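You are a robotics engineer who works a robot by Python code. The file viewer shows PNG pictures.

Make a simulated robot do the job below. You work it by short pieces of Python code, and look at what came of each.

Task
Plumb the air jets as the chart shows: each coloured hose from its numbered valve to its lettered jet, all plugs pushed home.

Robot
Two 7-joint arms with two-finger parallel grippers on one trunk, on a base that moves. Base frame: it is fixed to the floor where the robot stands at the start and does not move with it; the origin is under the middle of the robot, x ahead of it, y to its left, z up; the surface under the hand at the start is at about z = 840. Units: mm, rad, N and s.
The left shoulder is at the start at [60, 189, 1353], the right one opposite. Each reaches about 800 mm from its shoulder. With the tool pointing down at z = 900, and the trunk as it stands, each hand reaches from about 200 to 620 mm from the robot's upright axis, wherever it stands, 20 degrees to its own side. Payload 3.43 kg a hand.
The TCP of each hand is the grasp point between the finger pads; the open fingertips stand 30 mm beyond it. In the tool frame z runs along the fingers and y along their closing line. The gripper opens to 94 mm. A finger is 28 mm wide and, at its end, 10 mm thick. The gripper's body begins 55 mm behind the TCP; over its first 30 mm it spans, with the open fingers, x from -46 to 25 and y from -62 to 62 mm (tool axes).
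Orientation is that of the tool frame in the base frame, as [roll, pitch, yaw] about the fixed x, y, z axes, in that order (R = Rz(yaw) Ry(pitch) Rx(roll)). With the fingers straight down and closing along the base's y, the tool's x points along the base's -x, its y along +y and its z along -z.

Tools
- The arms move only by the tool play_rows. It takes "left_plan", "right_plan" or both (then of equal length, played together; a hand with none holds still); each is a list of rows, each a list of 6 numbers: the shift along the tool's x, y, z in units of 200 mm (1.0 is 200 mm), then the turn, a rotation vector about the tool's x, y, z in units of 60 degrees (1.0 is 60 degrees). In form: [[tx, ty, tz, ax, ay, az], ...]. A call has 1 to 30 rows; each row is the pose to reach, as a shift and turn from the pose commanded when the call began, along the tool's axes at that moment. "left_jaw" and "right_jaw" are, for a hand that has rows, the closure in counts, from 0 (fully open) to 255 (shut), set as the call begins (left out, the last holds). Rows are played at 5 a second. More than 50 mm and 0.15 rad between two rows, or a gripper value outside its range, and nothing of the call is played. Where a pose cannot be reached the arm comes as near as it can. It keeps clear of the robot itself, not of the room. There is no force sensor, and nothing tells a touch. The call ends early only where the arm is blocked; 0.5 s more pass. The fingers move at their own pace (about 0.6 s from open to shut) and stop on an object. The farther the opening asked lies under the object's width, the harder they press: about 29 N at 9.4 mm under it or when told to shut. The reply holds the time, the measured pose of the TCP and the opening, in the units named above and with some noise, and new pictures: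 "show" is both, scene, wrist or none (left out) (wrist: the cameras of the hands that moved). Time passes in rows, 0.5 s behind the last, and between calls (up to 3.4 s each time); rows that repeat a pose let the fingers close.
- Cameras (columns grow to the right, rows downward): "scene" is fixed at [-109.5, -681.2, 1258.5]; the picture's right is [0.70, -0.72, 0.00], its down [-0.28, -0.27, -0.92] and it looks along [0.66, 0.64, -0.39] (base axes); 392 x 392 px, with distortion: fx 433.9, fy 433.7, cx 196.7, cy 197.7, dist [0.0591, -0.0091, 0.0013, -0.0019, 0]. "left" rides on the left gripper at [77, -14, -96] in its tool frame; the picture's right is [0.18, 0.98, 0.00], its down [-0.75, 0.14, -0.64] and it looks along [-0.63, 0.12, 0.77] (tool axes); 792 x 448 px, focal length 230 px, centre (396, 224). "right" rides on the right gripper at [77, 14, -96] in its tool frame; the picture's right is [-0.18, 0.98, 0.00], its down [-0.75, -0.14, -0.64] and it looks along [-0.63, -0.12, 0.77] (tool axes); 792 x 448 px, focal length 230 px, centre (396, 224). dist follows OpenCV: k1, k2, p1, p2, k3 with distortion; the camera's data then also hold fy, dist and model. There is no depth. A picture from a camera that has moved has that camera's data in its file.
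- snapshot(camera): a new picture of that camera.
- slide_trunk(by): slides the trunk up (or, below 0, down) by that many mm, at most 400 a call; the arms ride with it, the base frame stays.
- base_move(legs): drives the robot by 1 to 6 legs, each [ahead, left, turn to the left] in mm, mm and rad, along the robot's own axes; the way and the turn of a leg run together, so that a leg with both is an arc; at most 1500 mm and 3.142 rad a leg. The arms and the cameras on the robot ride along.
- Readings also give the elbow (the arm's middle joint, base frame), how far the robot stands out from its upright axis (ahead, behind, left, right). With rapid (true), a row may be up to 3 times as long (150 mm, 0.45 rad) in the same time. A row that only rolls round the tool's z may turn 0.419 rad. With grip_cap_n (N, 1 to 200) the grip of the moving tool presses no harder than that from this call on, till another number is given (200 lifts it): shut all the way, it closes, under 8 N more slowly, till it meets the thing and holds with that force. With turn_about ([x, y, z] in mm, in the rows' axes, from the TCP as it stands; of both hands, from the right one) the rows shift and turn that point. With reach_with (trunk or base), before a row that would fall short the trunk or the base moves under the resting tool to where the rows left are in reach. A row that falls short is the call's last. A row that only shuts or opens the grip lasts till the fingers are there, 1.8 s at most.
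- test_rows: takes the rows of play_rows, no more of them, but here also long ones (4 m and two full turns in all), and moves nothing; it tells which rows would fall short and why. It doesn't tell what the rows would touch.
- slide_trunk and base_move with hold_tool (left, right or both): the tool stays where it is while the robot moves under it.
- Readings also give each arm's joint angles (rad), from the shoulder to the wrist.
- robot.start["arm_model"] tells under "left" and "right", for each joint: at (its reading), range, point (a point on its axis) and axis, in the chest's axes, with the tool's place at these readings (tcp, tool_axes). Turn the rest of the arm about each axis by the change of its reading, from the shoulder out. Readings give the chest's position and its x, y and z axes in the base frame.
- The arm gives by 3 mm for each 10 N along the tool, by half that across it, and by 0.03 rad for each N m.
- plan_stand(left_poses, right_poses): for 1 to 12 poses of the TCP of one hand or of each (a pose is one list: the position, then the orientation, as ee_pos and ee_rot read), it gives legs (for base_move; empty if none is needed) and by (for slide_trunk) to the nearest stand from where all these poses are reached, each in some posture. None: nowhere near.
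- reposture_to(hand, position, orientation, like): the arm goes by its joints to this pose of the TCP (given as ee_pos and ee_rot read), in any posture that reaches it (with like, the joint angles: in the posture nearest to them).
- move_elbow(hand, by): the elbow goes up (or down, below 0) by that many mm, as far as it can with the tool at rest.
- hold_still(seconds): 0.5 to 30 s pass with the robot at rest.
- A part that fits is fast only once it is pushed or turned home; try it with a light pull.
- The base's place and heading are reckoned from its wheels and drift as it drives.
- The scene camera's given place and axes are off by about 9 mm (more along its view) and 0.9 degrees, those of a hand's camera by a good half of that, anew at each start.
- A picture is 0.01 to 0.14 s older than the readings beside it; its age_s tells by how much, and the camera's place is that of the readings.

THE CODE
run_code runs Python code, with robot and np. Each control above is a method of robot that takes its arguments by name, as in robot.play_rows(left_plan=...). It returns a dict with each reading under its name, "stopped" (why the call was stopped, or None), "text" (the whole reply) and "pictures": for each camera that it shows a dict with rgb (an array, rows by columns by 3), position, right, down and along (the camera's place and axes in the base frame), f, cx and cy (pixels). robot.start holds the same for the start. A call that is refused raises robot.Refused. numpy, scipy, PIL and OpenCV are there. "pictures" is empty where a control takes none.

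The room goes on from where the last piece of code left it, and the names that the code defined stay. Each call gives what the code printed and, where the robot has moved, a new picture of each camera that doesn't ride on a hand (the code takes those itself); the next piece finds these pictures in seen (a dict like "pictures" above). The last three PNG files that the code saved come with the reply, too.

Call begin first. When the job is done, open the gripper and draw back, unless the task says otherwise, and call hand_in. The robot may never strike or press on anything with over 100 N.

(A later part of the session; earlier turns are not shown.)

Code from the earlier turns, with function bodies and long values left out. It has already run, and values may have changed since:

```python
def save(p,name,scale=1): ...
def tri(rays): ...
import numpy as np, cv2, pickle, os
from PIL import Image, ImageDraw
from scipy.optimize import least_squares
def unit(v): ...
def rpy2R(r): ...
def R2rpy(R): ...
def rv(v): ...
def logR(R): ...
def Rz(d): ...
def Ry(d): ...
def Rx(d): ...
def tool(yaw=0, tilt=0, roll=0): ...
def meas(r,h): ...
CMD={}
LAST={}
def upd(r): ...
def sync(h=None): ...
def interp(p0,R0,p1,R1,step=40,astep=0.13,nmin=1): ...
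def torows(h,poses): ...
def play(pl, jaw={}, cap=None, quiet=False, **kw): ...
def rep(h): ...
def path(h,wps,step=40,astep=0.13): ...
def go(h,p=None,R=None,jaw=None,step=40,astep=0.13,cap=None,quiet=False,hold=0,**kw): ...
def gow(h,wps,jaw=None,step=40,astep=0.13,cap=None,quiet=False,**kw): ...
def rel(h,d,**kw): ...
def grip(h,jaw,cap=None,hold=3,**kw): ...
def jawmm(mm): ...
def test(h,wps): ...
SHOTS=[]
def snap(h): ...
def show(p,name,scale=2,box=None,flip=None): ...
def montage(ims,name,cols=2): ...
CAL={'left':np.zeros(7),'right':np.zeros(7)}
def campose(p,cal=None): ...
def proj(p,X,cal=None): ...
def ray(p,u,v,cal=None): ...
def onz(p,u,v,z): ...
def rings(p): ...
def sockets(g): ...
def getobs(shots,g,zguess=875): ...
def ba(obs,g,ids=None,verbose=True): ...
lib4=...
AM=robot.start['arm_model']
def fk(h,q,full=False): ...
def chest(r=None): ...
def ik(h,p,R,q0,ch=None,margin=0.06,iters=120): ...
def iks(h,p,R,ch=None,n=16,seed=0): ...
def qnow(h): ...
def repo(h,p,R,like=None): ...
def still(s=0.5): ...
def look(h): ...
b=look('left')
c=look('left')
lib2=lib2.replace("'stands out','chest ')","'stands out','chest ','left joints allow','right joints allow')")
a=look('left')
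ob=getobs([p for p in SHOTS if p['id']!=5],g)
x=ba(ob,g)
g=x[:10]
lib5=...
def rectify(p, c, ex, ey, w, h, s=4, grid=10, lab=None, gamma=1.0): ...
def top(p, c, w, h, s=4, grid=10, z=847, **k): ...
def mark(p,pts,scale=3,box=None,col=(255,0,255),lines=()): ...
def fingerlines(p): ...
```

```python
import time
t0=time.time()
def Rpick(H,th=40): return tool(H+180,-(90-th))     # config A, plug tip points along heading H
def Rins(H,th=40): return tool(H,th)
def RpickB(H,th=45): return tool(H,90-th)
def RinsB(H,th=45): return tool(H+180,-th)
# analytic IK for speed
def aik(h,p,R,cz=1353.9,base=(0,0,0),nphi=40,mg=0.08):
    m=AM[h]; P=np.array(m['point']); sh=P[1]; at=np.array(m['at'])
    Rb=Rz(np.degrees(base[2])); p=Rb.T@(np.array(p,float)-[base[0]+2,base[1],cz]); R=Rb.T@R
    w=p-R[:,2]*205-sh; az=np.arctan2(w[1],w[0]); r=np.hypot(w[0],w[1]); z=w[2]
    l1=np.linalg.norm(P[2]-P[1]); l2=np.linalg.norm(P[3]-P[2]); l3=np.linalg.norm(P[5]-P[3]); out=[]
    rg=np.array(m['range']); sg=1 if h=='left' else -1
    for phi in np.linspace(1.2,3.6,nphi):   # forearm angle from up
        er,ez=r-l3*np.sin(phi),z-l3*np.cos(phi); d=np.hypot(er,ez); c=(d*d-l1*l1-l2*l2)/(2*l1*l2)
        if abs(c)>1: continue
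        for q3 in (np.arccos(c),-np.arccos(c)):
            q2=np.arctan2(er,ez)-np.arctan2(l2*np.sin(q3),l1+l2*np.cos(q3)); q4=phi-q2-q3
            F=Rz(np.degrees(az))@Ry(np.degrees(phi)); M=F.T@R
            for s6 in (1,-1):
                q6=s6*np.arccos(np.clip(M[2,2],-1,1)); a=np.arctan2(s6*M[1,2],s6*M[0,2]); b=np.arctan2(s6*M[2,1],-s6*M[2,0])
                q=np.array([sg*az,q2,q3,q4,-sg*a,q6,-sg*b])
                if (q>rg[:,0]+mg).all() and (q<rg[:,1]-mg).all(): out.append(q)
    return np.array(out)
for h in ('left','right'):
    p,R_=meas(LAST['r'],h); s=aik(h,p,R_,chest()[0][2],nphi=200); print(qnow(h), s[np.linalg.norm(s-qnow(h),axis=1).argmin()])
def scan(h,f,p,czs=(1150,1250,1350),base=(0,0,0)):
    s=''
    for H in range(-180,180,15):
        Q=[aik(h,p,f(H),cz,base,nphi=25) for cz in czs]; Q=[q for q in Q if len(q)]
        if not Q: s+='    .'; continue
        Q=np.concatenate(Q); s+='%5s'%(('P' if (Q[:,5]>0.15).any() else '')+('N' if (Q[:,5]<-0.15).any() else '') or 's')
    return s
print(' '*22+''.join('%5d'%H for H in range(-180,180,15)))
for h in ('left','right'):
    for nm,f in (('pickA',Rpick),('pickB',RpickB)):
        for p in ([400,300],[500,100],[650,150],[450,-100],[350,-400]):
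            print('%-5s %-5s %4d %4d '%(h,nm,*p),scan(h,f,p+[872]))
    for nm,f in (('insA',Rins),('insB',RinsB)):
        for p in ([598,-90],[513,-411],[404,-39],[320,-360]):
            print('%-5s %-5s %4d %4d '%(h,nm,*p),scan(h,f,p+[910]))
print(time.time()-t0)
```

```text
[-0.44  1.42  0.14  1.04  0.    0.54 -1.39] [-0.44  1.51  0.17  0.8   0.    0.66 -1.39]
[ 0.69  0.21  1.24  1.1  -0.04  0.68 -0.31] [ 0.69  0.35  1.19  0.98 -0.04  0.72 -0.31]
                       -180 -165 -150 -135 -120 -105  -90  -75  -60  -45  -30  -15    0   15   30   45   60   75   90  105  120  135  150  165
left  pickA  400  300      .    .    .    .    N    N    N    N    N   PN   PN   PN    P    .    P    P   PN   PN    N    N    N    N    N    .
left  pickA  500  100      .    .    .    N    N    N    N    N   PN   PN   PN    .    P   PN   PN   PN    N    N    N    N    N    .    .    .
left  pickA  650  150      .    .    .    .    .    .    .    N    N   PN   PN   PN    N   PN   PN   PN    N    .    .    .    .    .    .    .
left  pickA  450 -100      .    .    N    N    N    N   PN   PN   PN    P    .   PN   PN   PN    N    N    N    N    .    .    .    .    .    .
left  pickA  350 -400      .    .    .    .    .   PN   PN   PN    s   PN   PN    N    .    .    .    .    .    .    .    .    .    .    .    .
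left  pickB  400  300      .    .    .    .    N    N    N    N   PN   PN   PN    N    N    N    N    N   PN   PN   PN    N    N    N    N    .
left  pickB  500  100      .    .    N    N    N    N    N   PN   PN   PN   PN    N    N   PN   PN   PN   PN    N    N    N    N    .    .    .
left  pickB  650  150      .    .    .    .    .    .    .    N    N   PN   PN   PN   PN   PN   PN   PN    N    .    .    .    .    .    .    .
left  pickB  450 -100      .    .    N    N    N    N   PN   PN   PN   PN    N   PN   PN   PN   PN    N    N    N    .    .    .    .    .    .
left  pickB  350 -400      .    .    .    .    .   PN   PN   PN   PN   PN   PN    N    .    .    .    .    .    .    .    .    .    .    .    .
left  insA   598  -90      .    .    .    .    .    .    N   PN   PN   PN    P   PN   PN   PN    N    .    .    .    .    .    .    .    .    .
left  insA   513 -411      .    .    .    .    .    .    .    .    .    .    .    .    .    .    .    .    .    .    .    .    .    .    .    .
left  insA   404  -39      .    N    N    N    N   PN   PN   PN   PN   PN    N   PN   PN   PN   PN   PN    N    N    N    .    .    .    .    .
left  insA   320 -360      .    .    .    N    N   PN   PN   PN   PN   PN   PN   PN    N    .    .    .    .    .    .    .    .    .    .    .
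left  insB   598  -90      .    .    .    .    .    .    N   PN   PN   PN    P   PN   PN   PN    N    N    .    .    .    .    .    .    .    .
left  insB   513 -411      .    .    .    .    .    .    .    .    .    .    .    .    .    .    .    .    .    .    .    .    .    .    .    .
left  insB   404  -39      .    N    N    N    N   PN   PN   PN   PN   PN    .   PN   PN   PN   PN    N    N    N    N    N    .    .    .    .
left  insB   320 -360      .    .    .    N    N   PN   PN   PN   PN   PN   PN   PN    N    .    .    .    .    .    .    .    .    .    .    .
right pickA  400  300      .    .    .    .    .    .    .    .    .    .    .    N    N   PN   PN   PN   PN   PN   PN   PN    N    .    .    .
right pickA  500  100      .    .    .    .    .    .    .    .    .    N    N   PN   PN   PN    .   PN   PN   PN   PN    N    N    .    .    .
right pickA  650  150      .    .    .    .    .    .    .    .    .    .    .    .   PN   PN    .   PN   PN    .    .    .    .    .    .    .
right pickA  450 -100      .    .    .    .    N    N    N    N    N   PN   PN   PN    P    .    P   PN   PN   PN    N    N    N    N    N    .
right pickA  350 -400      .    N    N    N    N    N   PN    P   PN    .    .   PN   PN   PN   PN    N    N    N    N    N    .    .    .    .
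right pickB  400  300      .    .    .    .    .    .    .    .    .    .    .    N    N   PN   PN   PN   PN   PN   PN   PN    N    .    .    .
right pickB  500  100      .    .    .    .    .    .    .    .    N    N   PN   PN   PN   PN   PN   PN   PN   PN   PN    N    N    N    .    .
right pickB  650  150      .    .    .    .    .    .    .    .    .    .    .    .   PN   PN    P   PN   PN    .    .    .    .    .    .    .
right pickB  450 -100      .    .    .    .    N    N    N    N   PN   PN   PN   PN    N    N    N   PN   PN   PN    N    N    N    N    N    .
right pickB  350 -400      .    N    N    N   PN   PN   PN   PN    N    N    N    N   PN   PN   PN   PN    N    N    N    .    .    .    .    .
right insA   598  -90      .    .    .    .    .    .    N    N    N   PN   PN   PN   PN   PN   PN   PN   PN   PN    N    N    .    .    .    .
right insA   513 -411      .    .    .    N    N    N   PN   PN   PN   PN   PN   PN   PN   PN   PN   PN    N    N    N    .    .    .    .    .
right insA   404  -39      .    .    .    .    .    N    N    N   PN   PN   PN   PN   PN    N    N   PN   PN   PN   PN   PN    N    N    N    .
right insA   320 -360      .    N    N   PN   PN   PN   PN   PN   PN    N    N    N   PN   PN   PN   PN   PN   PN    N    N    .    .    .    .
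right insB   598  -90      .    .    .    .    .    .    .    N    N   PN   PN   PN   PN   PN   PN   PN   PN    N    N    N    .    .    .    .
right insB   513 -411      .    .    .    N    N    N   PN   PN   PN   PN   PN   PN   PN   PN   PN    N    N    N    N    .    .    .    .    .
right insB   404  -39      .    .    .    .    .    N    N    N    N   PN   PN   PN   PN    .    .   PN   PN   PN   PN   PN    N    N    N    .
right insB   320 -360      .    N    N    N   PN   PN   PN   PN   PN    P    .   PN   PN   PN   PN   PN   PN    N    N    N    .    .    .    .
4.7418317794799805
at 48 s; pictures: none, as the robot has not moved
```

```python
go('left',[480,50,1050],tool(-105,0))
go('left',[420,200,1080],tool(-120,20)); a=look('left')
go('right',[330,-330,1080],tool(110,15)); b=look('right')
show(a,'a.png',1.5,flip=1);show(b,'b.png',1.5,flip=1)
print(LAST['r']['stands out'],chest()[0])
```

```text
left t=50 pos [ 481.2   48.3 1050.9] err [ 1.2 -1.7  0.9] rot err(deg) [ 0.02  0.09 -0.11] open 94.1 q [-0.319, 0.988, 0.216, 1.494, 0.002, 0.442, -1.515]
left t=51 pos [ 420.9  199.3 1081.9] err [ 0.9 -0.7  1.9] rot err(deg) [-0.1  -0.29  0.04] open 94.1 q [0.182, 0.805, 0.353, 1.634, 0.466, 0.63, -2.693]
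right t=56 pos [ 331.8 -332.2 1081. ] err [ 1.8 -2.2  1. ] rot err(deg) [0.05 0.23 0.27] open 94.0 q [0.588, 0.15, 1.408, 1.068, 0.225, 0.744, -2.697]
[509.0, 230.0, 329.0, 458.0] [   2.5   -0.1 1372.5]
at 56 s; pictures: scene, a.png, b.png
```

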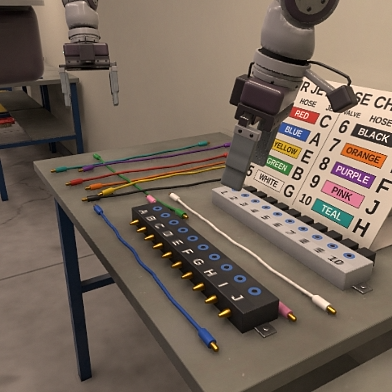

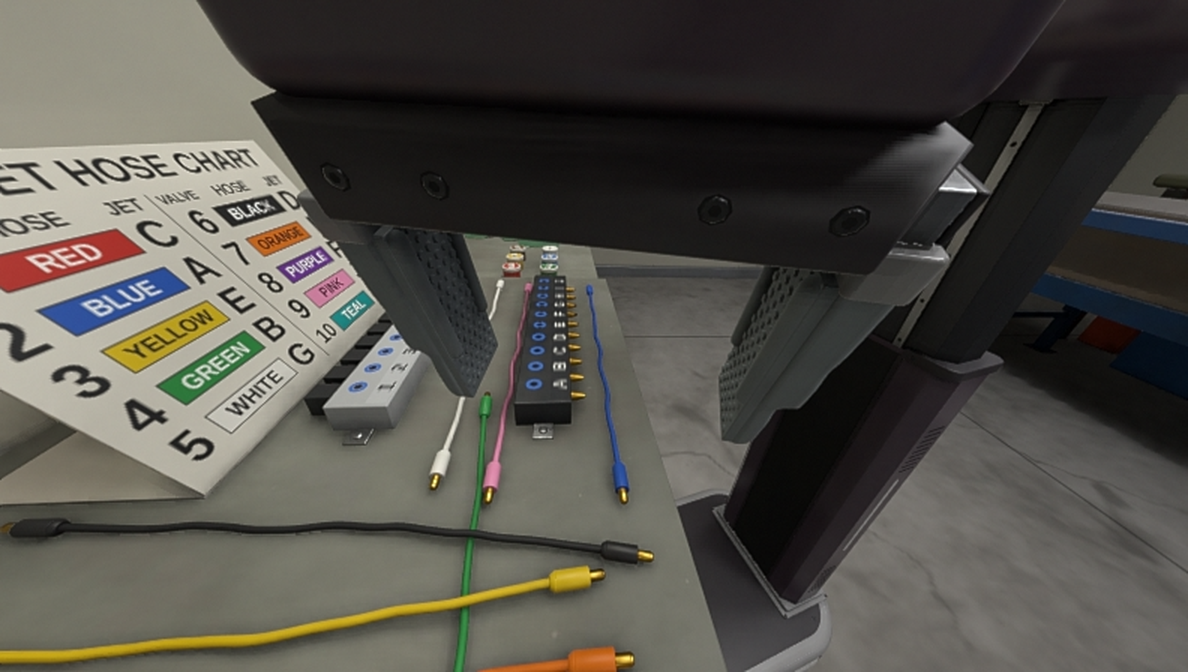

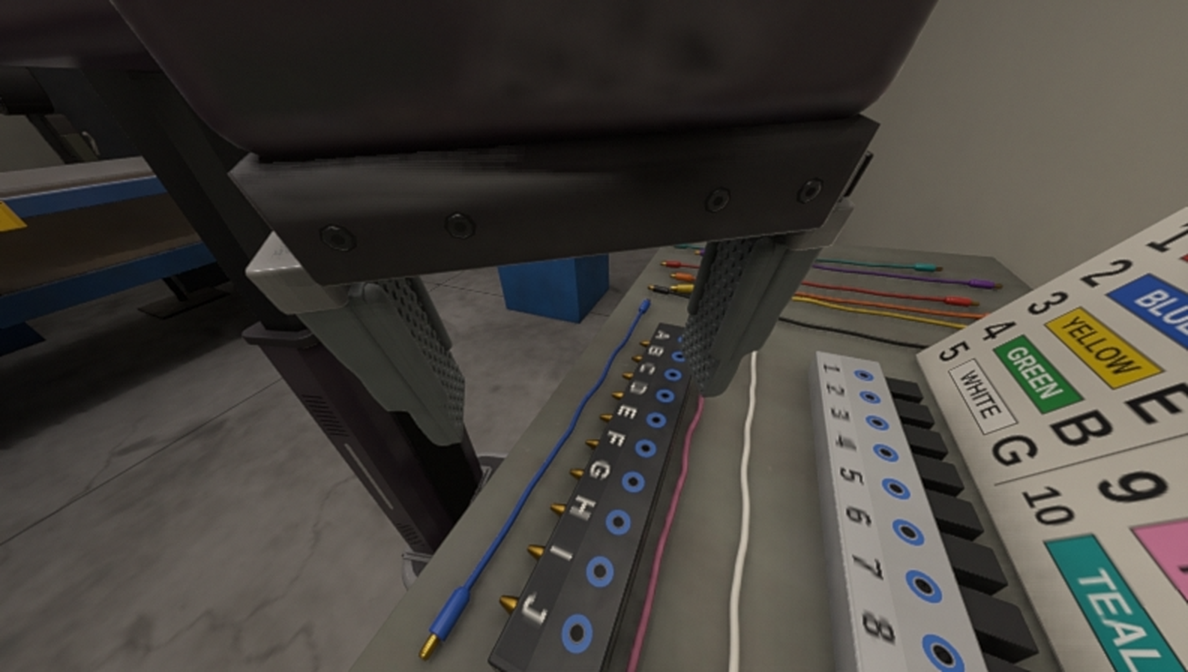

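```python
def fl(p,u,v,s): return (p,792-u/s,448-v/s)
N=np.array([np.cos(g[2]),np.sin(g[2]),0]); M=np.array([-N[1],N[0],0]); Z=np.array([0,0,1.])
def nm(X): return np.array([X@N,X@M,X[2]])
ps=snap('scene')
print('leg',nm(onz(ps,255/3,1140/3,0)))
print('edge',[nm(onz(*fl(a,u,v,1.5),840)) for u,v in [(722,671),(676,505),(600,285)]])
print('col top',tri([ray(*fl(a,1002,362,1.5)),ray(*fl(b,243,328,1.5))]))
for z in (150,200,250,300): print(z,onz(*fl(a,783,612,1.5),z),onz(*fl(a,716,512,1.5),z),onz(*fl(a,830,620,1.5),z))
print('chart BL',nm(onz(*fl(a,203,497,1.5),840)))
print('chart TL',nm(tri([ray(ps,872/3,222/3),ray(*fl(SHOTS[6],68,230,2))])[0]))
print('jet block',[nm(onz(*fl(a,u,v,1.5),878)) for u,v in [(514,402),(573,401)]])
print(np.array([nm(s) for s in sockets(g)])[[0,9,10,19]])
top(SHOTS[16],[420,-80],140,140,6,z=878).save('a.png')
show(SHOTS[17],'b.png',2)
```

```text
leg [350.2  578.48   0.  ]
edge [array([265.01, 322.82, 840.  ]), array([261.05, 204.62, 840.  ]), array([ 277.75, -341.2 ,  840.  ])]
col top (array([-474.36,   45.72,  795.84]), [np.float64(4.765549156714482), np.float64(4.765549156714379)])
150 [-153.1    98.12  150.  ] [-157.38 -173.36  150.  ] [-250.87  148.28  150.  ]
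200 [-122.22  107.87  200.  ] [-126.28 -149.94  200.  ] [-215.06  155.5   200.  ]
250 [-91.34 117.62 250.  ] [ -95.18 -126.52  250.  ] [-179.25  162.72  250.  ]
300 [-60.45 127.37 300.  ] [ -64.08 -103.1   300.  ] [-143.45  169.95  300.  ]
chart BL [693.93 172.44 840.  ]
chart TL [ 929.26  239.95 1098.11]
jet block [array([421.94,  96.33, 878.  ]), array([356.  ,  96.84, 878.  ])]
[[ 400.81   64.54  878.46]
 [ 400.81 -266.91  878.46]
 [ 601.21   64.76  877.91]
 [ 600.8  -268.48  877.91]]
at 56 s; pictures: a.png, b.png
```

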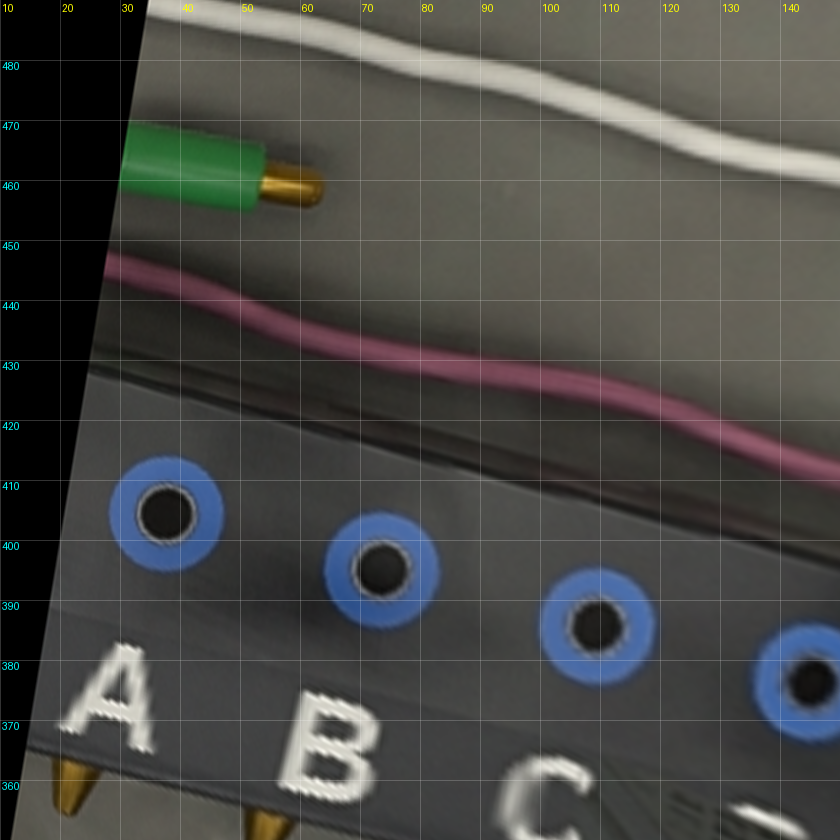

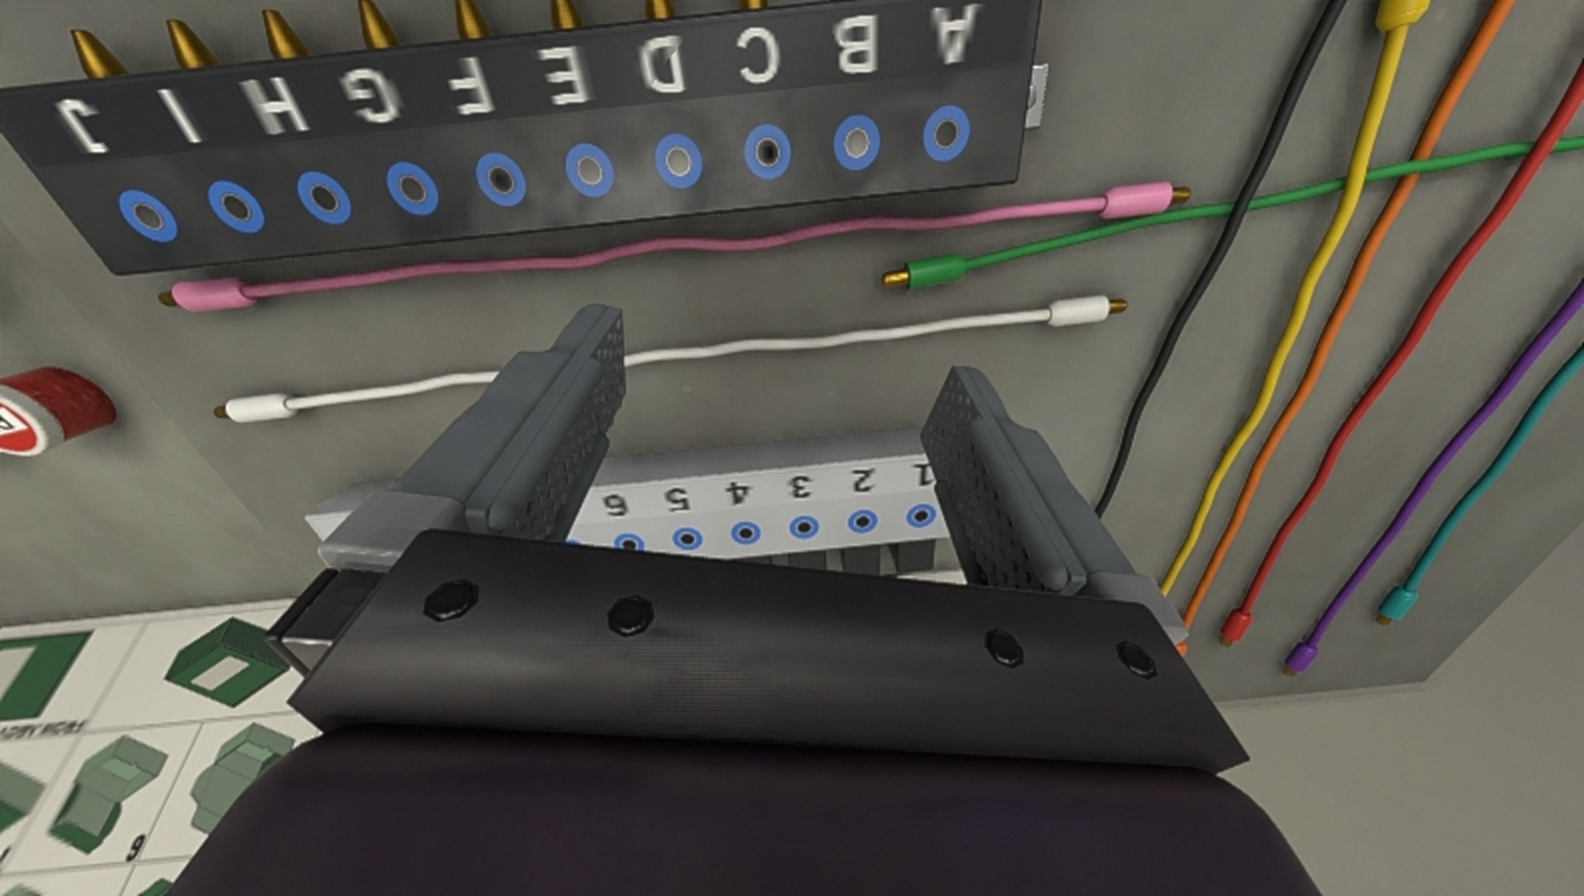

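```python
lib6=r'''
TF=np.array([0.,0.,0.,-0.2565])   # table frame in the readings' frame: dx,dy,dz,yaw
def P(n,m,z,tf=None):
    tf=TF if tf is None else tf; return Rz(np.degrees(tf[3]))@np.array([n,m,z],float)+tf[:3]
def T(X,tf=None):
    tf=TF if tf is None else tf; return Rz(np.degrees(tf[3])).T@(np.array(X,float)-tf[:3])
def RT(): return Rz(np.degrees(TF[3]))
def tl(yaw=0,tilt=0,roll=0): return RT()@tool(yaw,tilt,roll)
SK=np.array([[400.8,64.9-36.95*i,878.2] for i in range(10)]+[[601.0,64.5-36.95*i,878.2] for i in range(10)])
def sk(s): return SK[int(s)+9] if str(s).isdigit() else SK['ABCDEFGHIJ'.index(s)]
def ringobs(p,tol=15):
    out=[]; z=878.2+TF[2]
    for r in rings(p):
        o,d=ray(p,r[0],r[1])
        if d[2]>-0.12: continue
        X=T(onz(p,r[0],r[1],z)); dd=np.linalg.norm(SK[:,:2]-X[:2],axis=1); i=dd.argmin()
        if dd[i]<tol:
            Q=np.array([onz(p,u,v,z)[:2] for u,v in r[4][::3]])
            s=np.linalg.lstsq(np.c_[2*Q,np.ones(len(Q))],(Q**2).sum(1),rcond=None)[0]
            rad=np.sqrt(s[2]+s[0]**2+s[1]**2)
            if not 7.3<rad<11: continue
            out.append((i,*proj(p,np.r_[s[:2],z])[0]))
    return np.array(out).reshape(-1,3)
def localize(shots,tol=17):
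    global TF
    for it in range(2):
        obs=[(p,ringobs(p,tol)) for p in shots]; t0=TF.copy(); c0=P(500,-100,878)
        def res(tf):
            e=[(proj(p,np.array([P(*SK[int(i)],tf) for i in o[:,0]]))-o[:,1:]).ravel() for p,o in obs if len(o)]
            return np.r_[np.concatenate(e),tf[2]*3,(tf[3]-t0[3])/0.02]
        s=least_squares(res,TF,x_scale=[1,1,1,0.002],loss='soft_l1'); TF=s.x
        if it==0: sh=P(500,-100,878)-c0
    print('TF',np.round(TF,4).tolist(),'shift',sh,'n',[len(o) for p,o in obs],'rms',np.sqrt((res(TF)**2).mean()).round(2))
def basepose():
    b=LAST['r']['robot x, y, heading']; X=T([b[0],b[1],0]); return np.array([X[0],X[1],np.degrees(b[2]-TF[3])])
def base_to(n,m,hd=0,**kw):
    b=np.array(LAST['r']['robot x, y, heading']); tgt=P(n,m,0); dh=TF[3]+np.radians(hd)-b[2]; legs=[]
    if abs(dh)>0.02: legs.append([0,0,float(dh)])
    else: dh=0
    d=Rz(np.degrees(b[2]+dh)).T@(tgt-[b[0],b[1],0]); legs.append([float(d[0]),float(d[1]),0])
    r=upd(robot.base_move(legs=legs,**kw)); still(); sync()
    print('base',basepose(),r['stopped']); 
    if r['stopped']: raise RuntimeError(r['stopped'])
def trunk_to(z,**kw):
    r=upd(robot.slide_trunk(by=float(z-chest()[0][2]),**kw)); sync(); print('chest',chest()[0],r['stopped'])
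def ttop(p,c,w,h,s=4,grid=10,z=847,**k):
    # table axes: n up, m to the left (labels across: -m)
    return rectify(p,P(c[0],c[1],z),-RT()[:,1],RT()[:,0],w,h,s,grid,lab=(-c[1],c[0]),**k)
def where(h): 
    p,R=meas(LAST['r'],h); return T(p)
'''
open('lib6.py','w').write(lib6); exec(lib6)
localize([SHOTS[k] for k in (2,3,7,9,10,11,13,14,15,16,17,18)])
go('right',[330,-260,1100],tool(0,-5))
go('left',[400,200,1100],tool(-40,-5))
base_to(150,120)
a=look('left'); b=look('right'); localize([a,b])
print(where('left'),where('right'),LAST['r']['stands out'])
```

```text
TF [0.0928, 0.4598, -0.2193, -0.2565] shift [ 0.08  0.44 -0.2 ] n [17, 16, 16, 15, 14, 13, 5, 6, 8, 8, 15, 13] rms 0.66
right t=60 pos [ 332.  -260.3 1100.3] err [ 2.  -0.3  0.3] rot err(deg) [0.03 0.1  0.09] open 94.0 q [0.246, -0.037, 1.333, 1.429, -0.047, 0.503, -0.208]
left t=63 pos [ 400.4  198.7 1100.6] err [ 0.4 -1.3  0.6] rot err(deg) [ 0.16 -0.3  -0.17] open 94.1 q [-0.003, 0.686, 0.264, 1.941, -0.187, 0.319, -0.518]
base [151.48 123.31   0.03] None
TF [3.4783, 1.2373, -0.2856, -0.2625] shift [ 2.05 -1.95 -0.07] n [2, 16] rms 0.35
[ 546.57  320.16 1101.29] [ 480.81 -141.1  1099.89] [458.0, 260.0, 262.0, 324.0]
at 68 s; pictures: scene
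```

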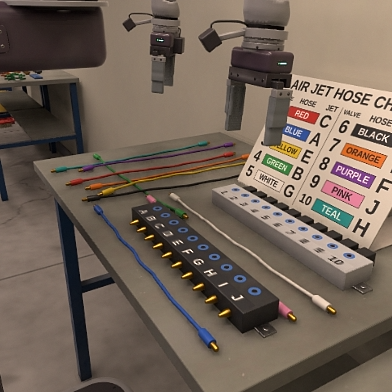

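```python
lib7=r'''
TH=35
def Rpick(H,th=None): th=th or TH; return tl(H+180,-(90-th))
def Rins(H,th=None): th=th or TH; return tl(H,th)
def gripgeom(th=None,d=None,gap=0.5):
    th=np.radians(th or TH); u=np.array([np.sin(th),0,np.cos(th)]); w=np.array([np.cos(th),0,-np.sin(th)])
    d=28*np.sin(th)+2.5 if d is None else d
    return np.array([-14.,0,30])+(7-gap)*w+d*u,u,w      # plug front face in tool frame, axis, normal
def pickpose(n,m,H,z=847,th=None,d=None):
    F,u,w=gripgeom(th,d); R=Rpick(H,th); return P(n,m,z)-R@F,R
def inspose(s,H,up=0,F=None,th=None):
    F=gripgeom(th)[0] if F is None else F; R=Rins(H,th); return P(*(sk(s)+[0,0,up]))-R@F,R
def sols(h,p,R,cz=None,base=None,mg=0.08,nphi=40):
    b=LAST['r']['robot x, y, heading'] if base is None else (*P(base[0],base[1],0)[:2],TF[3]+np.radians(base[2] if len(base)>2 else 0))
    return aik(h,p,R,chest()[0][2] if cz is None else cz,b,nphi,mg)
def qscore(h,q):
    rg=np.array(AM[h]['range']); mg=np.minimum(q-rg[:,0],rg[:,1]-q)
    return min(mg.min(),abs(q[5])*0.8,0.4)
def best(h,p,R,q0=None,wd=0.05,sign=None,**k):
    Q=sols(h,p,R,**k)
    if sign and len(Q): Q=Q[Q[:,5]*sign>0]
    if not len(Q): return None
    q0=qnow(h) if q0 is None else q0
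    s=[qscore(h,q)-wd*np.linalg.norm(q-q0) for q in Q]; return Q[int(np.argmax(s))]
def fkw(h,q,full=False):
    cp,cR=chest(); o=fk(h,q,full)
    return (cR@o[0]+cp,cR@o[1],o[2]@cR.T+cp) if full else (cR@o[0]+cp,cR@o[1])
def handpts(h,op=None):
    s=-1 if h=='left' else 1; w=(LAST['r'][h+'_opening'] if op is None else op)/2
    pts=[[x,y,30] for x in(-14,14) for y in(-w-10,w+10)]+[[x,y,z] for x in(-46,25) for y in(-62,62) for z in(-55,-85,-115)]
    pts+=[[77+a,14*s+b,-96+c] for a,c in((25,0),(-25,0),(0,25),(0,-25)) for b in(-22,22)]
    pts+=[[48*np.cos(a),48*np.sin(a),z] for a in np.arange(0,6.2,0.785) for z in(-150,-205,-245)]
    return np.array(pts,float)
def clear(X):
    # clearance of points (readings' frame) from table, blocks, chart, tubs
    Y=(np.atleast_2d(X)-TF[:3])@RT(); out={}
    def box(lo,hi): 
        d=np.maximum(np.array(lo)-Y,Y-np.array(hi)); return (np.linalg.norm(np.maximum(d,0),axis=1)+np.minimum(d.max(1),0)).min()
    out['table']=box([260,-1500,780],[950,610,840]); out['jets']=box([335,-299,800],[422,97,878]); out['valves']=box([556,-300,800],[660,97,880])
    out['tubs']=box([330,-700,800],[620,-420,885]); out['wall']=box([960,-1500,0],[1500,1500,3000])
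    a=np.radians(22); Y0=Y-[690,0,840]; Y=np.c_[Y0@[np.cos(a),0,-np.sin(a)],Y0[:,1],Y0@[np.sin(a),0,np.cos(a)]]
    out['chart']=box([0,-300,0],[120,175,360])
    return out
def clearpose(h,p,R,op=None): return clear(handpts(h,op)@R.T+p)
def jcheck(h,q0,q1,n=12,F=None):
    mn={}; tr=[]
    for t in np.linspace(0,1,n+1):
        p,R=fkw(h,q0+(q1-q0)*t); c=clearpose(h,p,R); tr.append(T(p))
        for k,v in c.items(): mn[k]=min(mn.get(k,1e9),round(float(v)))
    return mn,np.array(tr)
def jgo(h,p,R,q1=None,seg=None,minclear=20,sign=None,dry=False):
    q0=qnow(h)
    if q1 is None: q1=best(h,p,R,sign=sign)
    if q1 is None: raise RuntimeError('no IK')
    mn,tr=jcheck(h,q0,q1); print('jgo',q0,'->',q1,mn)
    if dry: print(tr[::2].round()); return q1
    if min(mn.values())<minclear: print(tr); raise RuntimeError('too close')
    seg=seg or int(np.ceil(np.abs(q1-q0).max()/1.0))
    for i in range(1,seg):
        q=q0+(q1-q0)*i/seg; pp,RR=fkw(h,q); repo(h,pp,RR,q,True)
    return repo(h,p,R,q1)
def repo(h,p,R,like=None,quiet=False):
    a=dict(hand=h,position=list(map(float,p)),orientation=list(map(float,R2rpy(R))))
    if like is not None: a['like']=list(map(float,like))
    r=upd(robot.reposture_to(**a)); CMD[h]=(np.array(p,float),R)
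    if r['stopped']: print('STOPPED',r['stopped']); sync(h); raise RuntimeError('stopped')
    if not quiet: rep(h)
    if like is not None and np.abs(qnow(h)-like).max()>0.6: print('NOTE posture differs',qnow(h),like)
    return r
'''
open('lib7.py','w').write(lib7); exec(lib7)
q=sols('left',*meas(LAST['r'],'left'))[3]; print(fkw('left',q)[0],meas(LAST['r'],'left')[0])
for cz in (1200,1250,1300,1350):
    p,R_=pickpose(793,501,3); print(cz,'pick',best('left',p,R_,cz=cz),best('left',p+[0,0,80],R_,cz=cz),'valve',best('left',*inspose(10,-80),cz=cz),best('left',*inspose(10,-80),cz=cz,base=(150,0)))
print(clearpose('left',p,R_,30), clearpose('left',*inspose(10,-80),14))
```

```text
[ 645.2   154.18 1083.86] [ 614.4  168.6 1101. ]
1200 pick [0.43 1.03 0.93 0.66 2.45 0.5  0.4 ] [0.43 0.9  0.66 1.06 2.45 0.5  0.4 ] valve [-0.88  1.81 -0.25  0.31  0.43  0.77 -0.76] [-0.72  0.91  0.87  0.53  0.87  0.49 -1.39]
1250 pick [0.43 1.2  0.92 0.49 2.45 0.5  0.4 ] [0.43 0.95 0.87 0.79 2.45 0.5  0.4 ] valve None [-0.72  1.09  0.78  0.5   0.96  0.46 -1.49]
1300 pick [0.43 1.44 0.78 0.39 2.45 0.5  0.4 ] [0.43 1.09 0.94 0.59 2.45 0.5  0.4 ] valve None [-0.72  1.33  0.57  0.54  1.07  0.42 -1.62]
1350 pick [0.43 1.78 0.43 0.41 2.45 0.5  0.4 ] [0.43 1.29 0.88 0.44 2.45 0.5  0.4 ] valve None [-0.72  1.57  0.41  0.46  1.07  0.42 -1.62]
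{'table': np.float64(0.5), 'jets': np.float64(389.7932314375932), 'valves': np.float64(334.39261446188897), 'tubs': np.float64(851.281187292078), 'wall': np.float64(168.1881749308128), 'chart': np.float64(258.6577517376853)} {'table': np.float64(40.700000000000045), 'jets': np.float64(124.07836196079552), 'valves': np.float64(0.7000000000000455), 'tubs': np.float64(143.08084592808956), 'wall': np.float64(300.7274325959038), 'chart': np.float64(76.81997366398191)}
at 68 s; pictures: none, as the robot has not moved
```

```python
lib8=r'''
def aik(h,p,R,cz=1353.9,base=(0,0,0),nphi=40,mg=0.08):
    m=AM[h]; sh=np.array(m['point'][1])
    Rb=Rz(np.degrees(base[2])); p=Rb.T@(np.array(p,float)-[base[0],base[1],cz])-[2,1.5,0]; R=Rb.T@R
    w=p-R[:,2]*205-sh; az=np.arctan2(w[1],w[0]); r=np.hypot(w[0],w[1]); z=w[2]
    l1,l2,l3,e,o=158.7,162.5,270.5,34.7,0.2135; out=[]
    rg=np.array(m['range']); sg=1 if h=='left' else -1; Raz=Rz(np.degrees(az)).T@R
    for phi in np.linspace(1.0,3.6,nphi):
        sp,cp=np.sin(phi),np.cos(phi)
        er,ez=r-l3*sp+e*cp,z-l3*cp-e*sp; d=np.hypot(er,ez); c=(d*d-l1*l1-l2*l2)/(2*l1*l2)
        if abs(c)>1: continue
        Mx=np.array([[cp,0,-sp],[0,1,0],[sp,0,cp]])@Raz
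        for a3 in (np.arccos(c),-np.arccos(c)):
            q2=np.arctan2(er,ez)-np.arctan2(l2*np.sin(a3),l1+l2*np.cos(a3)); q3=a3-o; q4=phi-q2-q3
            for s6 in (1,-1):
                q6=s6*np.arccos(np.clip(Mx[2,2],-1,1)); a=np.arctan2(s6*Mx[1,2],s6*Mx[0,2]); b=np.arctan2(s6*Mx[2,1],-s6*Mx[2,0])
                q=np.array([sg*az,q2,q3,q4,-sg*a,q6,-sg*b])
                if (q>rg[:,0]+mg).all() and (q<rg[:,1]-mg).all(): out.append(q)
    return np.array(out)
'''
open('lib8.py','w').write(lib8); exec(lib8)
for h in ('left','right'):
    for q in sols(h,*meas(LAST['r'],h))[::5]: print(h,fkw(h,q)[0]-meas(LAST['r'],h)[0],logR(fkw(h,q)[1]@meas(LAST['r'],h)[1].T))
for cz in (1200,1250,1300,1350):
    p,R_=pickpose(793,501,3); print(cz,'pick',best('left',p,R_,cz=cz),best('left',p,R_,cz=cz,sign=-1),'valve',best('left',*inspose(10,-80),cz=cz),best('left',*inspose(10,-80),cz=cz,base=(150,0)))
    print('   R valve',best('right',*inspose(10,-80),cz=cz),best('right',*inspose(10,-80),cz=cz,sign=-1))
```

```text
left [-2.21 -6.17 -0.22] [ 0. -0. -0.]
left [-2.07 -6.22 -0.16] [ 0. -0. -0.]
right [-3.07 -5.77 -0.38] [ 0. -0. -0.]
right [-2.96 -5.83 -0.33] [ 0. -0. -0.]
1200 pick [0.43 0.9  1.11 0.59 2.43 0.49 0.42] [ 0.43  0.88  1.24  0.41 -0.8  -0.44 -2.62] valve [-0.88  1.58  0.    0.41  0.49  0.65 -0.84] [-0.72  0.84  0.93  0.57  0.9   0.48 -1.43]
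   R valve [ 0.18  0.59  0.82  1.39  1.73 -0.58 -0.61] [ 0.18  0.59  0.82  1.39  1.73 -0.58 -0.61]
1250 pick [0.43 1.12 1.06 0.42 2.43 0.49 0.42] [ 0.43  1.12  1.06  0.42 -0.71 -0.49 -2.72] valve None [-0.72  1.02  0.83  0.55  1.01  0.44 -1.55]
   R valve [ 0.18  0.75  0.82  1.29  1.63 -0.57 -0.49] [ 0.18  0.75  0.82  1.29  1.63 -0.57 -0.49]
1300 pick [0.43 1.39 0.77 0.5  2.51 0.54 0.34] [ 0.43  1.38  0.9   0.32 -0.71 -0.49 -2.72] valve None [-0.72  1.22  0.79  0.39  1.01  0.44 -1.55]
   R valve [ 0.18  0.96  0.73  1.24  1.53 -0.57 -0.37] [ 0.18  0.96  0.73  1.24  1.53 -0.57 -0.37]
1350 pick [0.43 1.7  0.47 0.49 2.51 0.54 0.34] [ 0.43  1.69  0.6   0.31 -0.71 -0.49 -2.72] valve None [-0.72  1.48  0.49  0.49  1.15  0.41 -1.7 ]
   R valve [ 0.18  1.12  0.76  1.05  1.53 -0.57 -0.37] [ 0.18  1.12  0.76  1.05  1.53 -0.57 -0.37]
at 68 s; pictures: none, as the robot has not moved
```

```python
for h in ('left','right'): print(fkw(h,qnow(h))[0]-meas(LAST['r'],h)[0])
print(chest(),LAST['r']['robot x, y, heading'])
trunk_to(1290,hold_tool='both')
p,R_=pickpose(793,501,3)
jgo('left',p+[0,0,70],R_,sign=-1)
grip('left',jawmm(36))
a=look('left')
show(a,'a.png',1.5); ttop(a,[790,500],110,110,7).save('b.png')
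```

```text
[-2.48 -0.4   1.1 ]
[-2.9  -0.39  1.08]
(array([ 177.8,   76.7, 1371.5]), array([[ 0.97,  0.26,  0.  ],
       [-0.26,  0.97, -0.  ],
       [-0.  ,  0.  ,  1.  ]])) [177.9, 81.3, -0.256]
chest [ 178.8   76.1 1291.8] None
jgo [-0.    0.45  0.26  1.96 -0.12  0.53 -0.59] -> [ 0.43  0.98  1.22  0.33 -0.8  -0.44 -2.62] {'table': 68, 'jets': 275, 'valves': 257, 'tubs': 711, 'wall': 143, 'chart': 180}
left t=74 pos [867.  286.9 939.3] err [2.01 0.28 0.41] rot err(deg) [0.24 0.06 0.09] open 94.1 q [0.44, 0.864, 1.183, 0.518, -0.759, -0.468, -2.672]
left t=76 pos [867.3 287.1 939.1] err [2.31 0.48 0.21] rot err(deg) [0.11 0.09 0.07] open 35.7 q [0.44, 0.866, 1.18, 0.52, -0.764, -0.466, -2.667]
at 76 s; pictures: scene, a.png, b.png
```

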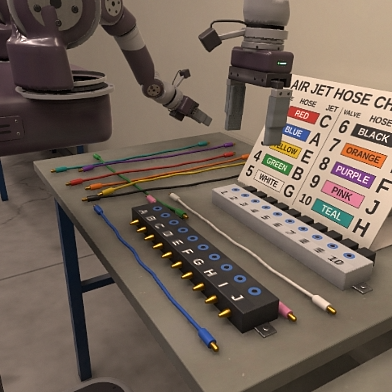

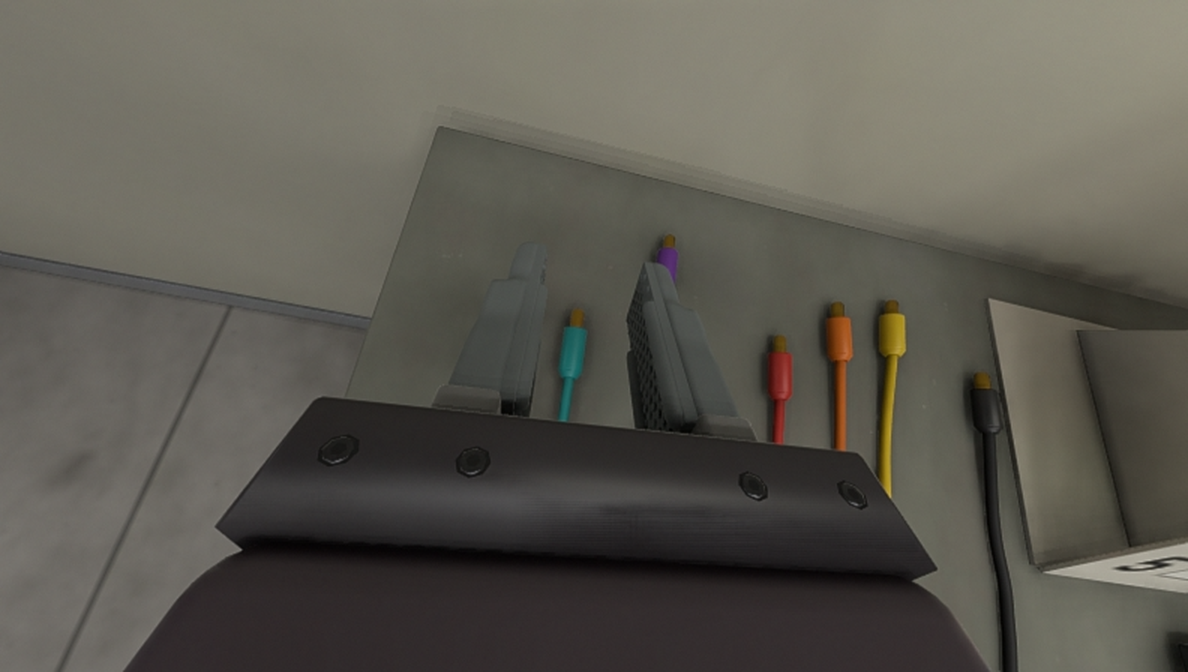

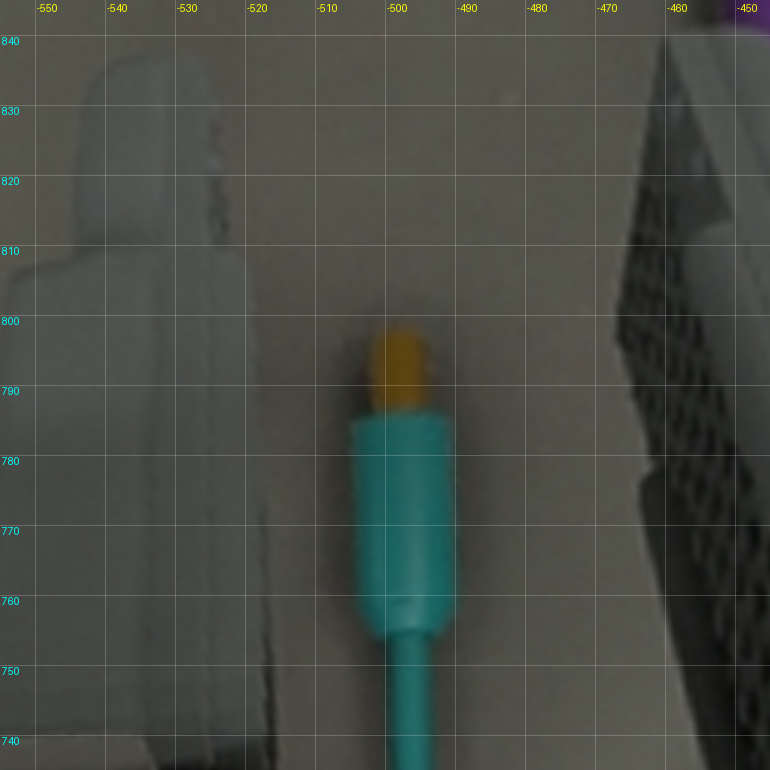

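```python
lib9=r'''
def servo(h,p,R,n=2,tol=0.35,step=40,jaw=None,quiet=True):
    # go so that the MEASURED pose is p,R (free air only)
    pm,Rm=meas(LAST['r'],h); ep=pm-CMD[h][0]; eR=Rm@CMD[h][1].T
    if np.linalg.norm(ep)>6: ep=ep*0; eR=np.eye(3)
    go(h,p-ep,eR.T@R,step=step,jaw=jaw,quiet=True,hold=1)
    for i in range(n):
        pm,Rm=meas(LAST['r'],h)
        if np.linalg.norm(pm-p)<tol and np.linalg.norm(logR(Rm@R.T))<0.006: break
        go(h,CMD[h][0]+p-pm,R@Rm.T@CMD[h][1],quiet=True,hold=1)
    pm,Rm=meas(LAST['r'],h)
    if not quiet: print('servo left over',RT().T@(pm-p),np.degrees(logR(Rm@R.T)))
def plugmodel(Fw,u):
    # outline helper points: front face centre Fw, axis u (toward tip)
    return dict(tip=Fw+13.5*u,face=Fw,rear=Fw-26*u,end=Fw-31*u)
def plugoutline(p,Fw,u):
    o=campose(p)[0]; s=unit(np.cross(u,Fw-o))
    prof=[(13.5,0),(13,2),(11.5,3.6),(9.5,4),(0,4),(0,7),(-26,7),(-31,4.5),(-31,3)]
    return [[Fw+a*u+r*s for a,r in prof],[Fw+a*u-r*s for a,r in prof]]
def zoom(p,X,half=45,scale=6,lines=(),pts=(),gamma=0.7,flip=False):
    u,v=np.round(proj(p,X)[0]).astype(int); q=dict(p); q['rgb']=(255*(p['rgb']/255.)**gamma).astype(np.uint8)
    im=mark(q,list(pts),scale,(u-half,v-half,u+half,v+half),lines=lines)
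    return im.rotate(180) if flip else im
def inhand(h,F=None,u=None):
    p,R=meas(LAST['r'],h); F0,u0,_=gripgeom(); return p+R@(F0 if F is None else F),R@(u0 if u is None else u)
'''
open('lib9.py','w').write(lib9); exec(lib9)
print('back edge',T(onz(a,440/1.5,127/1.5,840)),T(onz(a,800/1.5,213/1.5,840)))
p,R_=pickpose(785,497.8,2)
servo('left',p+[0,0,15],R_,quiet=False)
a=look('left')
for dz in (6,3,1,0):
    go('left',CMD['left'][0]*[1,1,0]+[0,0,1]*(p+dz-(meas(LAST['r'],'left')[0]-CMD['left'][0])) if dz==6 else CMD['left'][0]-[0,0,prev-dz],None,quiet=True,hold=1); prev=dz
    print(dz,meas(LAST['r'],'left')[0]-p)
b=look('left')
montage([ttop(a,[780,498],70,70,7),ttop(b,[780,498],70,70,7)],'a.png')
```

```text
back edge [913.05 615.1  840.29] [915.45 338.48 840.29]
servo left over [ 0.4  -0.21 -0.09] [ 0.2   0.07 -0.05]
6 [-1.36  1.    6.61]
3 [-0.86  1.1   3.21]
1 [-0.56  1.5   1.71]
0 [0.04 2.2  0.11]
at 83 s; pictures: scene, a.png
```

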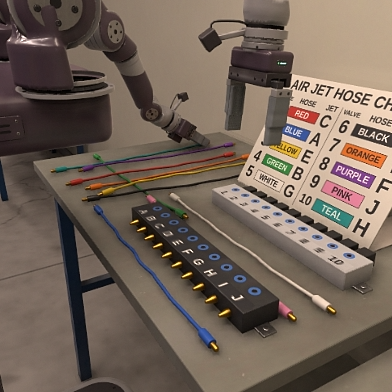

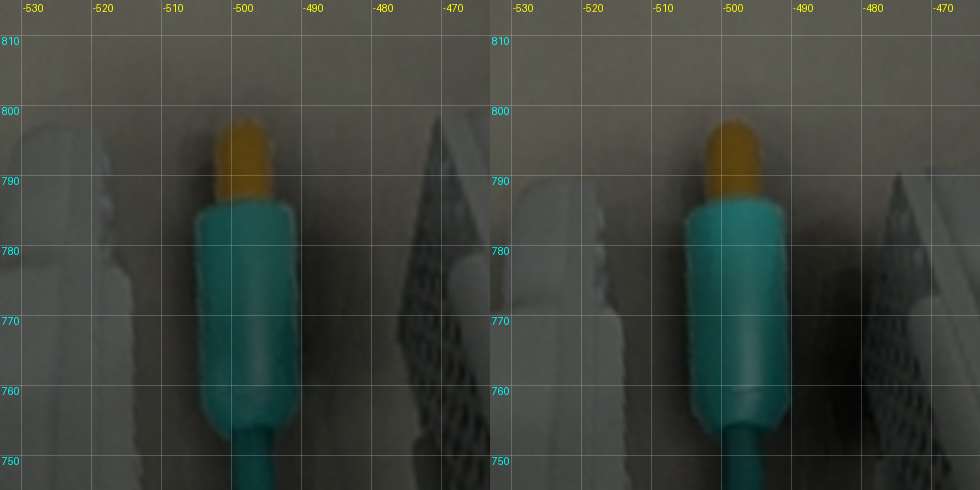

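```python
lib7=lib7.replace("box([960,-1500,0]","box([915,-1500,0]"); open('lib7.py','w').write(lib7); exec(lib7)
rel('left',[0,-1.5,-0.7],hold=1); print(meas(LAST['r'],'left')[0]-p)
grip('left',255,hold=4)
a=look('left')
rel('left',-30*RT()[:,0]*0+[0,0,60],step=15)
b=look('left')
montage([zoom(s,s['tcp'][0]+s['tcp'][1]@gripgeom()[0],lines=plugoutline(s,s['tcp'][0]+s['tcp'][1]@gripgeom()[0],s['tcp'][1]@gripgeom()[1])) for s in (a,b)],'a.png')
show(snap('scene'),'b.png',6,(90,90,250,200))
```

```text
left t=84 pos [856.4 285.  869.2] err [ 0.92 -0.23  0.35] rot err(deg) [0.27 0.27 0.06] open 35.7 q [0.447, 1.157, 1.08, 0.377, -0.742, -0.51, -2.717]
[-0.16 -1.2   0.31]
left t=85 pos [856.3 284.6 868.7] err [ 0.82 -0.63 -0.15] rot err(deg) [-0.02  0.05 -0.05] open 12.3 q [0.447, 1.161, 1.079, 0.377, -0.744, -0.513, -2.714]
left t=87 pos [855.7 284.7 930.1] err [ 0.22 -0.53  1.25] rot err(deg) [0.04 0.15 0.06] open 12.3 q [0.447, 0.874, 1.203, 0.513, -0.773, -0.494, -2.681]
at 87 s; pictures: scene, a.png, b.png
```

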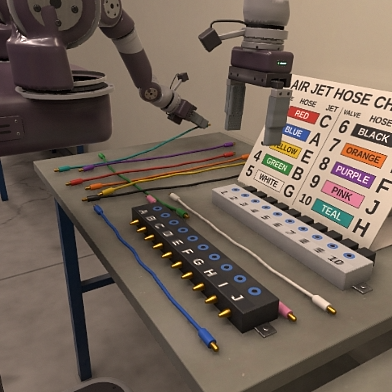

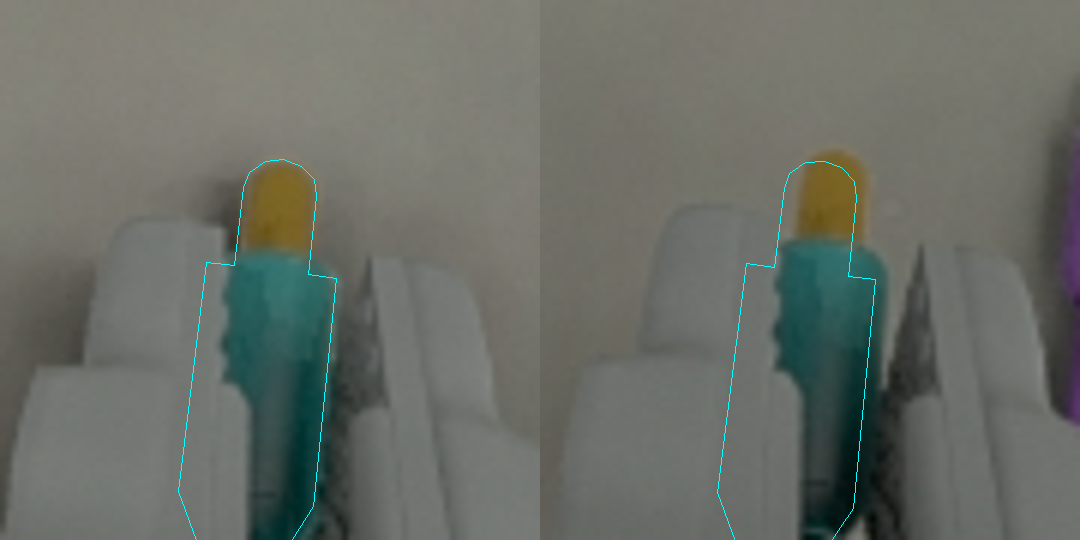

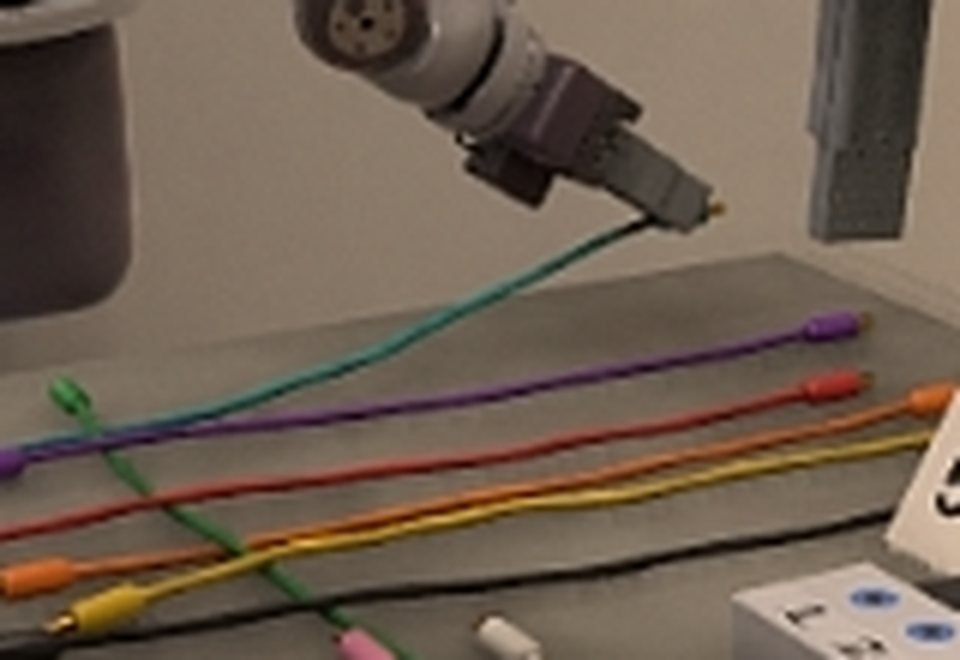

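```python
for h in ('left','right'):
    L_=[]
    for p_ in SHOTS:
        if p_['cam']==h:
            o,Rc,f=campose(p_); t,R_=p_['tcp']; L_.append(np.r_[R_.T@(o-t),np.degrees(logR(R_.T@Rc))])
    print(h); print(np.array(L_))
```

```text
left
[[ 73.98 -12.71 -92.78 -33.63 -26.98  76.17]
 [ 72.06 -14.57 -91.82 -33.76 -26.96  76.26]
 [ 73.52 -13.01 -93.27 -33.64 -27.14  76.13]
 [ 72.6  -12.82 -93.79 -33.61 -27.08  76.09]
 [ 74.34 -13.64 -94.31 -33.64 -27.12  76.14]
 [ 72.57 -13.25 -93.76 -33.49 -26.98  76.14]
 [ 73.66 -13.44 -92.68 -33.7  -27.04  76.14]
 [ 73.13 -12.46 -93.1  -33.57 -27.    76.21]
 [ 73.64 -13.29 -92.31 -33.58 -26.95  75.93]
 [ 72.63 -11.59 -91.41 -33.67 -26.9   76.2 ]
 [ 71.67 -13.24 -91.75 -33.55 -26.99  76.11]
 [ 71.72 -11.54 -94.08 -33.58 -26.98  76.15]
 [ 71.9  -13.37 -94.65 -33.51 -26.94  76.12]
 [ 72.51 -11.79 -93.38 -33.63 -26.89  76.11]
 [ 71.62 -13.02 -93.64 -33.67 -26.96  76.1 ]
 [ 73.07 -11.82 -93.03 -33.6  -27.    76.06]]
right
[[ 73.81  11.41 -96.01 -28.52 -35.54  96.93]
 [ 75.35  12.35 -95.55 -28.53 -35.61  96.64]
 [ 77.04  11.25 -97.32 -28.51 -35.62  96.84]
 [ 74.2   11.99 -97.5  -28.51 -35.64  96.81]
 [ 75.86  12.47 -98.12 -28.52 -35.38  96.85]
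 [ 74.71   9.58 -96.84 -28.69 -35.65  96.7 ]
 [ 75.14  10.82 -96.17 -28.53 -35.47  96.64]
 [ 73.5    9.93 -97.44 -28.52 -35.57  96.73]
 [ 75.42  12.57 -97.03 -28.59 -35.63  96.82]
 [ 73.14  11.69 -96.41 -28.56 -35.69  96.59]
 [ 75.34  11.41 -96.94 -28.58 -35.56  96.87]
 [ 72.5   12.06 -94.24 -28.55 -35.48  96.8 ]
 [ 74.83  10.97 -96.12 -28.5  -35.4   96.87]]
at 87 s; pictures: none, as the robot has not moved
```

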